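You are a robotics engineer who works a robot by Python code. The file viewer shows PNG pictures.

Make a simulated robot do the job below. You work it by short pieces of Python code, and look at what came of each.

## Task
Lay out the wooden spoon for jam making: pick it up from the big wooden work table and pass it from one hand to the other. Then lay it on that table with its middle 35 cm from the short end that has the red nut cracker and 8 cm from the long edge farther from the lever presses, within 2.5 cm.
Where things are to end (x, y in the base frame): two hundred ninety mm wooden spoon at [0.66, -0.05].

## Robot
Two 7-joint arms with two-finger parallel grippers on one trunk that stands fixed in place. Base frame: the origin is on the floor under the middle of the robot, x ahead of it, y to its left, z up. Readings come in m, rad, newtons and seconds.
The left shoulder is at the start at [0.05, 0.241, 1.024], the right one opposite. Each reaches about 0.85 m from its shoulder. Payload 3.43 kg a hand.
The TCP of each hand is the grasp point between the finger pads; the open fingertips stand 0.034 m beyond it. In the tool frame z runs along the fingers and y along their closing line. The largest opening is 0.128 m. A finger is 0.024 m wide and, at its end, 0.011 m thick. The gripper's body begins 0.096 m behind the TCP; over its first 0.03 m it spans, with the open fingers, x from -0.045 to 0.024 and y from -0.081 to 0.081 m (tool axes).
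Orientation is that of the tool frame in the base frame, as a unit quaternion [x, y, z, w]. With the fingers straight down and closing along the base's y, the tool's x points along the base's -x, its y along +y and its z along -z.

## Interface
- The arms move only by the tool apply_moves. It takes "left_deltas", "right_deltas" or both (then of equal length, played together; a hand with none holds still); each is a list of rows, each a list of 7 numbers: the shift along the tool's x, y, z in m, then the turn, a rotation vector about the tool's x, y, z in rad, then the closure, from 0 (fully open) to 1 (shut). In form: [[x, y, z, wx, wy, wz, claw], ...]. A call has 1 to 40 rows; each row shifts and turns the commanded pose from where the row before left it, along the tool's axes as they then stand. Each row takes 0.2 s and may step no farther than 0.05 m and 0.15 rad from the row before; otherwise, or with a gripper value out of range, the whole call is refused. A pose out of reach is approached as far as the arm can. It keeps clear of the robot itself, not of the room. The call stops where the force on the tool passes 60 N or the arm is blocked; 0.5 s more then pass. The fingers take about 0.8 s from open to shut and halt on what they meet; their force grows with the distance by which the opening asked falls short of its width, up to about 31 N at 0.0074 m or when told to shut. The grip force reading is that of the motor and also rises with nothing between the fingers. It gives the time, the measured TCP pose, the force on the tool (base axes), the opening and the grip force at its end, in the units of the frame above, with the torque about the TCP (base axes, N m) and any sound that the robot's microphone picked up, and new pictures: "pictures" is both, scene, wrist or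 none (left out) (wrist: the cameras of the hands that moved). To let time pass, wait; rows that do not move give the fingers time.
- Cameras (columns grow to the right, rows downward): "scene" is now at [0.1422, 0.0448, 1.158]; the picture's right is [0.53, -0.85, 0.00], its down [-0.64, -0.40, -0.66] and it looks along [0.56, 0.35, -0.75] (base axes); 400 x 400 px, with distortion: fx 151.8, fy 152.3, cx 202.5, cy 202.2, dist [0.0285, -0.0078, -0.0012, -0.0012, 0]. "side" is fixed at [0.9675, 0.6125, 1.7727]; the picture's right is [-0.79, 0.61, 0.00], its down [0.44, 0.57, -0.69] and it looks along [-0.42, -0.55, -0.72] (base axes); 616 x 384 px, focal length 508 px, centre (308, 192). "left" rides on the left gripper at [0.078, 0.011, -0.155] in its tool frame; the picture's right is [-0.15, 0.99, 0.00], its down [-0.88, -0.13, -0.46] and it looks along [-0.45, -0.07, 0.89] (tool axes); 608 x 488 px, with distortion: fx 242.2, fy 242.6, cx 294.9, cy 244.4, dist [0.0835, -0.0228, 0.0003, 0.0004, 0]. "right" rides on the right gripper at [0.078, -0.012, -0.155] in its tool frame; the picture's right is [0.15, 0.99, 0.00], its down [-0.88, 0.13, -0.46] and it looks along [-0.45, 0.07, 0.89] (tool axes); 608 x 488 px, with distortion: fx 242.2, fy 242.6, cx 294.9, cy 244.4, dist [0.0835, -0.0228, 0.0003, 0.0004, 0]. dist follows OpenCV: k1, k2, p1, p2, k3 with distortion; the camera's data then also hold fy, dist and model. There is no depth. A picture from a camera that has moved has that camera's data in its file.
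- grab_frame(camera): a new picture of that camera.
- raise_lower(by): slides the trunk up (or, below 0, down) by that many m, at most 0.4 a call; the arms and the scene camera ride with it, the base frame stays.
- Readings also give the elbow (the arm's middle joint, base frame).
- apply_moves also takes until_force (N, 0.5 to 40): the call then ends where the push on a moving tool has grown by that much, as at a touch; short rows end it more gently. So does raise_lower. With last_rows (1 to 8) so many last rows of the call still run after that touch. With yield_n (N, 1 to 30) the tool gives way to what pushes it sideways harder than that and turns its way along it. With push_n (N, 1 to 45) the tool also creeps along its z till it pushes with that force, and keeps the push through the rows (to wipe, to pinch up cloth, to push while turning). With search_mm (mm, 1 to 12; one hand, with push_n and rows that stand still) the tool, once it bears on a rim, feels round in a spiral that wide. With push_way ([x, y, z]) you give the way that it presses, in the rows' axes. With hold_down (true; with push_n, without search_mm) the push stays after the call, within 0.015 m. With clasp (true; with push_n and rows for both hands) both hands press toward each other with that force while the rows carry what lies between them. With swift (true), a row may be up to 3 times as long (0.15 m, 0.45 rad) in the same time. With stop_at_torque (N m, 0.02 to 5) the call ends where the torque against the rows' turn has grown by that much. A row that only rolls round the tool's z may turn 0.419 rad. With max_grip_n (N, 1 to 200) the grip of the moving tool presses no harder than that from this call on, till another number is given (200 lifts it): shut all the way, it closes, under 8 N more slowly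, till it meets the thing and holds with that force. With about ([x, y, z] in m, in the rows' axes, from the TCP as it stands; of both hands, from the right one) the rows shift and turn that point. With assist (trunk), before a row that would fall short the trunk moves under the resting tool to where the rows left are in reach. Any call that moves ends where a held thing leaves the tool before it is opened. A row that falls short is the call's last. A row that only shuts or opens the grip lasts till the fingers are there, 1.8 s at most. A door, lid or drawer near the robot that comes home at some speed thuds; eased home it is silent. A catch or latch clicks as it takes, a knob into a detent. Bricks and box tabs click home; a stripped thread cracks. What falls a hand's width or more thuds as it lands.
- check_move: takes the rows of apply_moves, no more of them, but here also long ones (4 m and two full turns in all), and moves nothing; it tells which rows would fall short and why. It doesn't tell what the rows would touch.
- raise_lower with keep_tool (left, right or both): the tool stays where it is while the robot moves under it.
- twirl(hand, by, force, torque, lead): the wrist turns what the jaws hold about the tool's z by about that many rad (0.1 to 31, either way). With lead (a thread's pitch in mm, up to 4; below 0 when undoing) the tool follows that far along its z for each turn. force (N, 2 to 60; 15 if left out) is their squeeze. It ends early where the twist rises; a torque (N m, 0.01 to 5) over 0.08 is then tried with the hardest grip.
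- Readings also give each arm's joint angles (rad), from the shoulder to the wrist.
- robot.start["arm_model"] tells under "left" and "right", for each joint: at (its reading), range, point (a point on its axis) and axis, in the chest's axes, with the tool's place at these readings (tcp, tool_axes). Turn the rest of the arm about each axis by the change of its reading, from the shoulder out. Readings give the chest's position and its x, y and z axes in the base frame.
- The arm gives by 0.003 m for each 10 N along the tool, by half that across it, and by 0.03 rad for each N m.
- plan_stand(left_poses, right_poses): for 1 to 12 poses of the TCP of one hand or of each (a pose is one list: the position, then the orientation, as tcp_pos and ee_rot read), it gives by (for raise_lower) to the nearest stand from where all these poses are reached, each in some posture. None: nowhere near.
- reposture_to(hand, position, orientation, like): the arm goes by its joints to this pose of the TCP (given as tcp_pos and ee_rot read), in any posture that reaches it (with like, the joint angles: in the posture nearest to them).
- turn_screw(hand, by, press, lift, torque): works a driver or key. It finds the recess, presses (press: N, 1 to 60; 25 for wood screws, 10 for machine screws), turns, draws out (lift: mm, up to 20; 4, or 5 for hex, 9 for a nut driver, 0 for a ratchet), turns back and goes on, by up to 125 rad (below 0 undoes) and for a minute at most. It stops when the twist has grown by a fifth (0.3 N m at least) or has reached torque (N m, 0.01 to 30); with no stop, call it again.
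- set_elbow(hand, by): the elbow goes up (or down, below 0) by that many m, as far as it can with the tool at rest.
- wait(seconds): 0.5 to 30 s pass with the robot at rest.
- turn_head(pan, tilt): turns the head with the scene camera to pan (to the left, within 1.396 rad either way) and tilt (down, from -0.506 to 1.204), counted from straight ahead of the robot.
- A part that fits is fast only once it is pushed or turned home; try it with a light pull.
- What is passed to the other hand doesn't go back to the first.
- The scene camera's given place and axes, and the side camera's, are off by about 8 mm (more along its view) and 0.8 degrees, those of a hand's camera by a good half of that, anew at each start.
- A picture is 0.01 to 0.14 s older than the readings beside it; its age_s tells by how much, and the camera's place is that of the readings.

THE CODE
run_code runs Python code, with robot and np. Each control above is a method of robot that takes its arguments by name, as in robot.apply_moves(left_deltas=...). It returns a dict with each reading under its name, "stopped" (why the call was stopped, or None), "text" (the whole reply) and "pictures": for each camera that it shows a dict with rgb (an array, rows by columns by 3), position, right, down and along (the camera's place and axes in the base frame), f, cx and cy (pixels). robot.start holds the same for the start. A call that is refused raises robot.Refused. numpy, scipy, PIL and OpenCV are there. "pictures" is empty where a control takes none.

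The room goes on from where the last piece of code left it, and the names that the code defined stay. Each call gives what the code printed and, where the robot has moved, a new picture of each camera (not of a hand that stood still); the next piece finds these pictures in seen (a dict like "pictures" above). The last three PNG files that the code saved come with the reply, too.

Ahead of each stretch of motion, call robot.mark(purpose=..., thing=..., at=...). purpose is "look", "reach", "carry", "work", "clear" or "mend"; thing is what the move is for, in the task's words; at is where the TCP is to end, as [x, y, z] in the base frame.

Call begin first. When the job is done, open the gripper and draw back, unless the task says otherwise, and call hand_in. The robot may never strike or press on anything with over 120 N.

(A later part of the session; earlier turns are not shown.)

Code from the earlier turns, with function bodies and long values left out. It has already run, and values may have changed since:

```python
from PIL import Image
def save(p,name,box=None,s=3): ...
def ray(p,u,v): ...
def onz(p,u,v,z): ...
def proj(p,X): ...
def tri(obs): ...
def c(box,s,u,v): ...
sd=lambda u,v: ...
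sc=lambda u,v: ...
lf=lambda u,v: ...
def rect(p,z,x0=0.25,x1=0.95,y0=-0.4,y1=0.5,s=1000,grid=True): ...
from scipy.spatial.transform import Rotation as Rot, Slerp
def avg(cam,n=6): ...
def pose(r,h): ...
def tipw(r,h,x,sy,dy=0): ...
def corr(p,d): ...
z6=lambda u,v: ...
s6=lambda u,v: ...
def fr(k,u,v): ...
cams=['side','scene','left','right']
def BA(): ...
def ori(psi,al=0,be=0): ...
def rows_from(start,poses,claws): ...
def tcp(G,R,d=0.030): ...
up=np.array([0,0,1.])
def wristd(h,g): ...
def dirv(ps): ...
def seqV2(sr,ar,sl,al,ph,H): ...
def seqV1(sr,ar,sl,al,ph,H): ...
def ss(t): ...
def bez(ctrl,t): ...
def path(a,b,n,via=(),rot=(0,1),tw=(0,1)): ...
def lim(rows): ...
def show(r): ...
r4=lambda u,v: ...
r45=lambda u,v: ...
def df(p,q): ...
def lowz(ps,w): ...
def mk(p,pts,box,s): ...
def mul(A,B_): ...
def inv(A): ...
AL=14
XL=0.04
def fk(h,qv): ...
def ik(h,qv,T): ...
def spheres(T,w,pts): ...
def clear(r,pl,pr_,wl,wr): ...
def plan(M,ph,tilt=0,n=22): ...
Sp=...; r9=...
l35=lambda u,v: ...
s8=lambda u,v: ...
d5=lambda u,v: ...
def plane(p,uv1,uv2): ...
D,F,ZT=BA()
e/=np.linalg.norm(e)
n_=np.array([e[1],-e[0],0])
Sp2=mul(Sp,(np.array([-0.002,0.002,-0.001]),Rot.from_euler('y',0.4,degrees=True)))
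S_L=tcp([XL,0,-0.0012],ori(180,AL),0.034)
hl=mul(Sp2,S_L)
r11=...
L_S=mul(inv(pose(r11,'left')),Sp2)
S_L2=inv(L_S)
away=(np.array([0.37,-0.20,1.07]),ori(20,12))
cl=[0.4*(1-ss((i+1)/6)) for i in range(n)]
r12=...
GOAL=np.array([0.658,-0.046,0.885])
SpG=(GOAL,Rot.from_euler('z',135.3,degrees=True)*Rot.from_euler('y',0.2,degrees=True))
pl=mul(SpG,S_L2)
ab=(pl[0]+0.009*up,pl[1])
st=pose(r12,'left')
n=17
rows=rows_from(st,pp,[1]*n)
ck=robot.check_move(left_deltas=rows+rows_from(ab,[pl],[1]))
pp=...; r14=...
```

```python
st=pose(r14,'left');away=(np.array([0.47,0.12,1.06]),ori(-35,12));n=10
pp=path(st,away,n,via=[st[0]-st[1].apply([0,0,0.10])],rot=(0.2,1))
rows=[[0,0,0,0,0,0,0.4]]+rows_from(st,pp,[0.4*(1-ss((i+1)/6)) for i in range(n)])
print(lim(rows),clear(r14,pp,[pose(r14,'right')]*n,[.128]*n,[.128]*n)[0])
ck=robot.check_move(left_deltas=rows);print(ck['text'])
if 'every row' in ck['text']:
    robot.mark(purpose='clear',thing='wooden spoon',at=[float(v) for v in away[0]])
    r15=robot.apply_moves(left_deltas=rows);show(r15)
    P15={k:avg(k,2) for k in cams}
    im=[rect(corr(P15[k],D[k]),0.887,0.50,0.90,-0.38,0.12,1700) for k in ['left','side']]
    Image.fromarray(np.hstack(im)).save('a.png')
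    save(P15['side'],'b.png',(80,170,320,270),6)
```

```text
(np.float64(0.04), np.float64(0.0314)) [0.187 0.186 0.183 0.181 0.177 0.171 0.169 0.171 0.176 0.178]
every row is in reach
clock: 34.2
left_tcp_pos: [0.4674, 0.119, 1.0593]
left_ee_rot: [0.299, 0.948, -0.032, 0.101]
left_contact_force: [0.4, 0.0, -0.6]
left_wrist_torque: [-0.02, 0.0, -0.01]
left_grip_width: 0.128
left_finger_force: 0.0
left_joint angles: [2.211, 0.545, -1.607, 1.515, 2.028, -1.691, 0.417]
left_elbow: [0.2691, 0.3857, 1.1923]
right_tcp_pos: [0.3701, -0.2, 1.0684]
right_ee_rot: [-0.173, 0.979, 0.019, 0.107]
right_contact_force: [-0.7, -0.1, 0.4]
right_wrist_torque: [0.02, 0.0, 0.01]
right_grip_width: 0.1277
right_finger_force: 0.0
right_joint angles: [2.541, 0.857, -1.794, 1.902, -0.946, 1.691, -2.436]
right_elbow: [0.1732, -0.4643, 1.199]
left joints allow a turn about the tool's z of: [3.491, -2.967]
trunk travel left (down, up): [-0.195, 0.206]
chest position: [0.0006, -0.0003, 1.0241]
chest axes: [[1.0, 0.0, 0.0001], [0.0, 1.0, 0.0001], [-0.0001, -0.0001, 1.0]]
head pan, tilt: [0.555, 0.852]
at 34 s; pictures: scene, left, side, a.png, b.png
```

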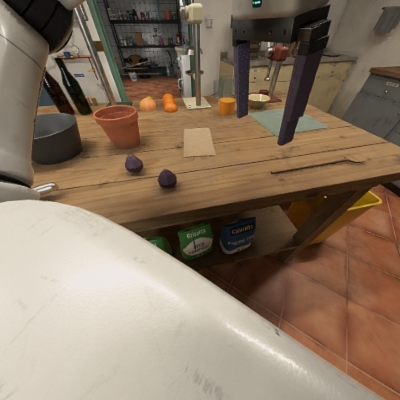

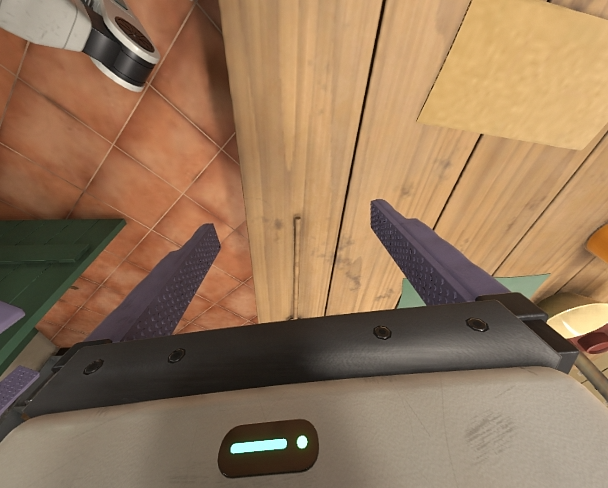

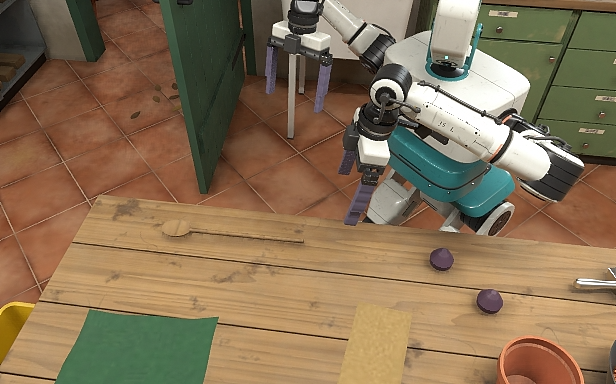

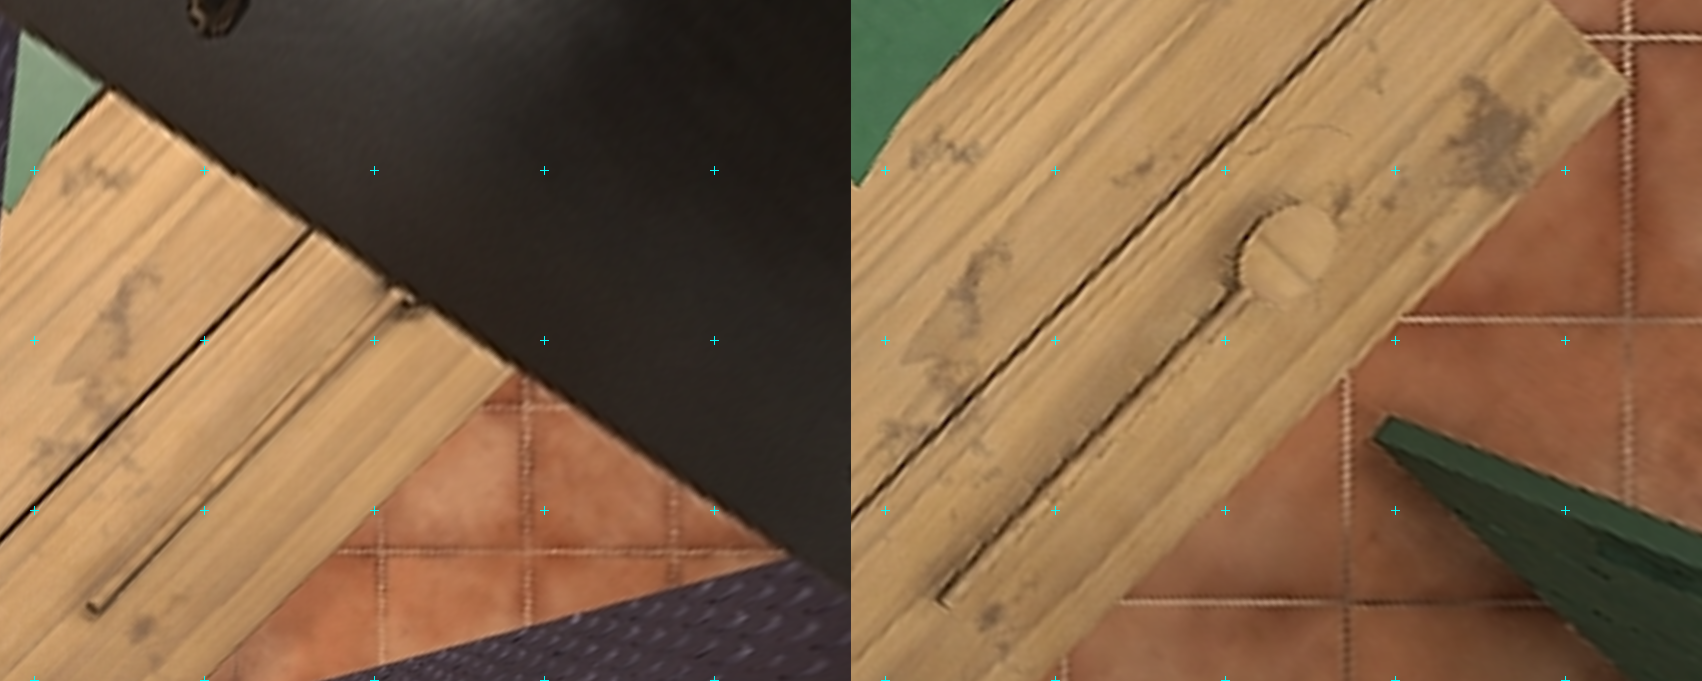

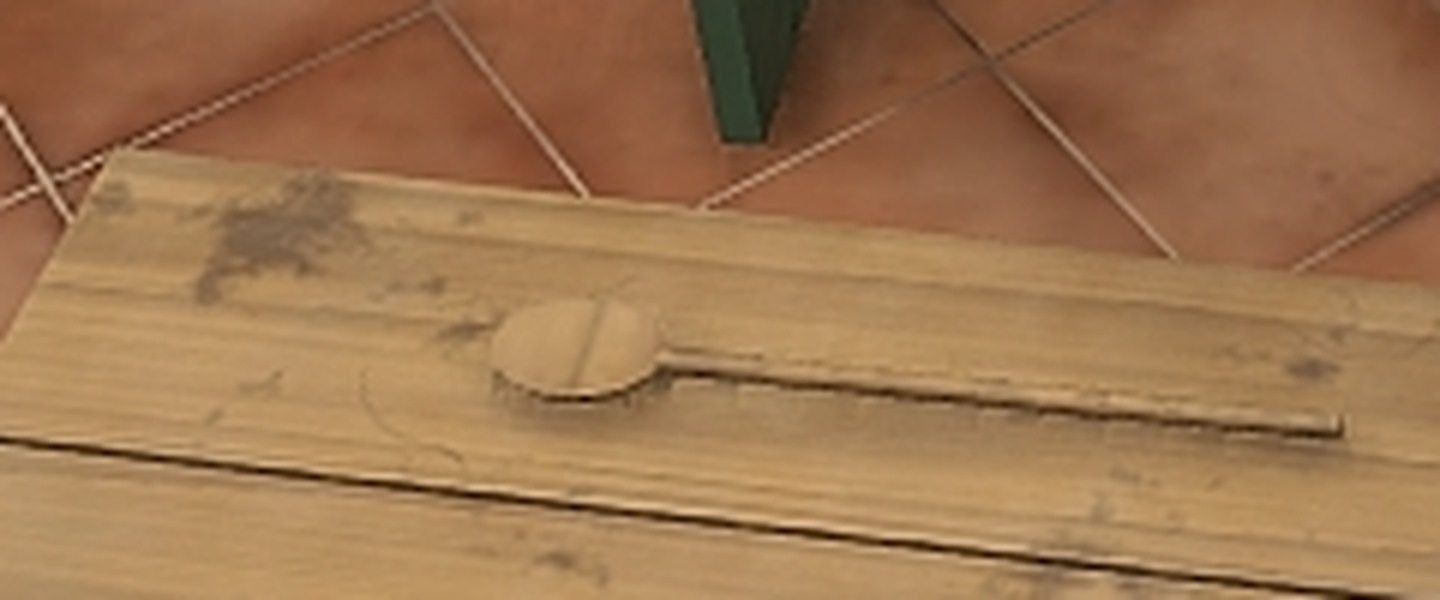

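```python
q=corr(P15['side'],D['side'])
t1=onz(q,*c((80,170),6,491,343),0.889);t2=onz(q,*c((80,170),6,1343,423),0.886);m_=(t1+t2)/2
print(t1,t2,'middle',m_,'from short end',(m_-F['corner'])@e,'from long edge',(m_-F['corner'])@n_)
```

```text
[ 0.77664146 -0.15581161  0.889     ] [0.54285559 0.0648905  0.886     ] middle [ 0.65974852 -0.04546055  0.8875    ] from short end 0.34575411708963966 from long edge 0.08016438680505714
at 34 s; pictures: none, as the robot has not moved
```

Request:
hand_in()

```text
Handed in.
```

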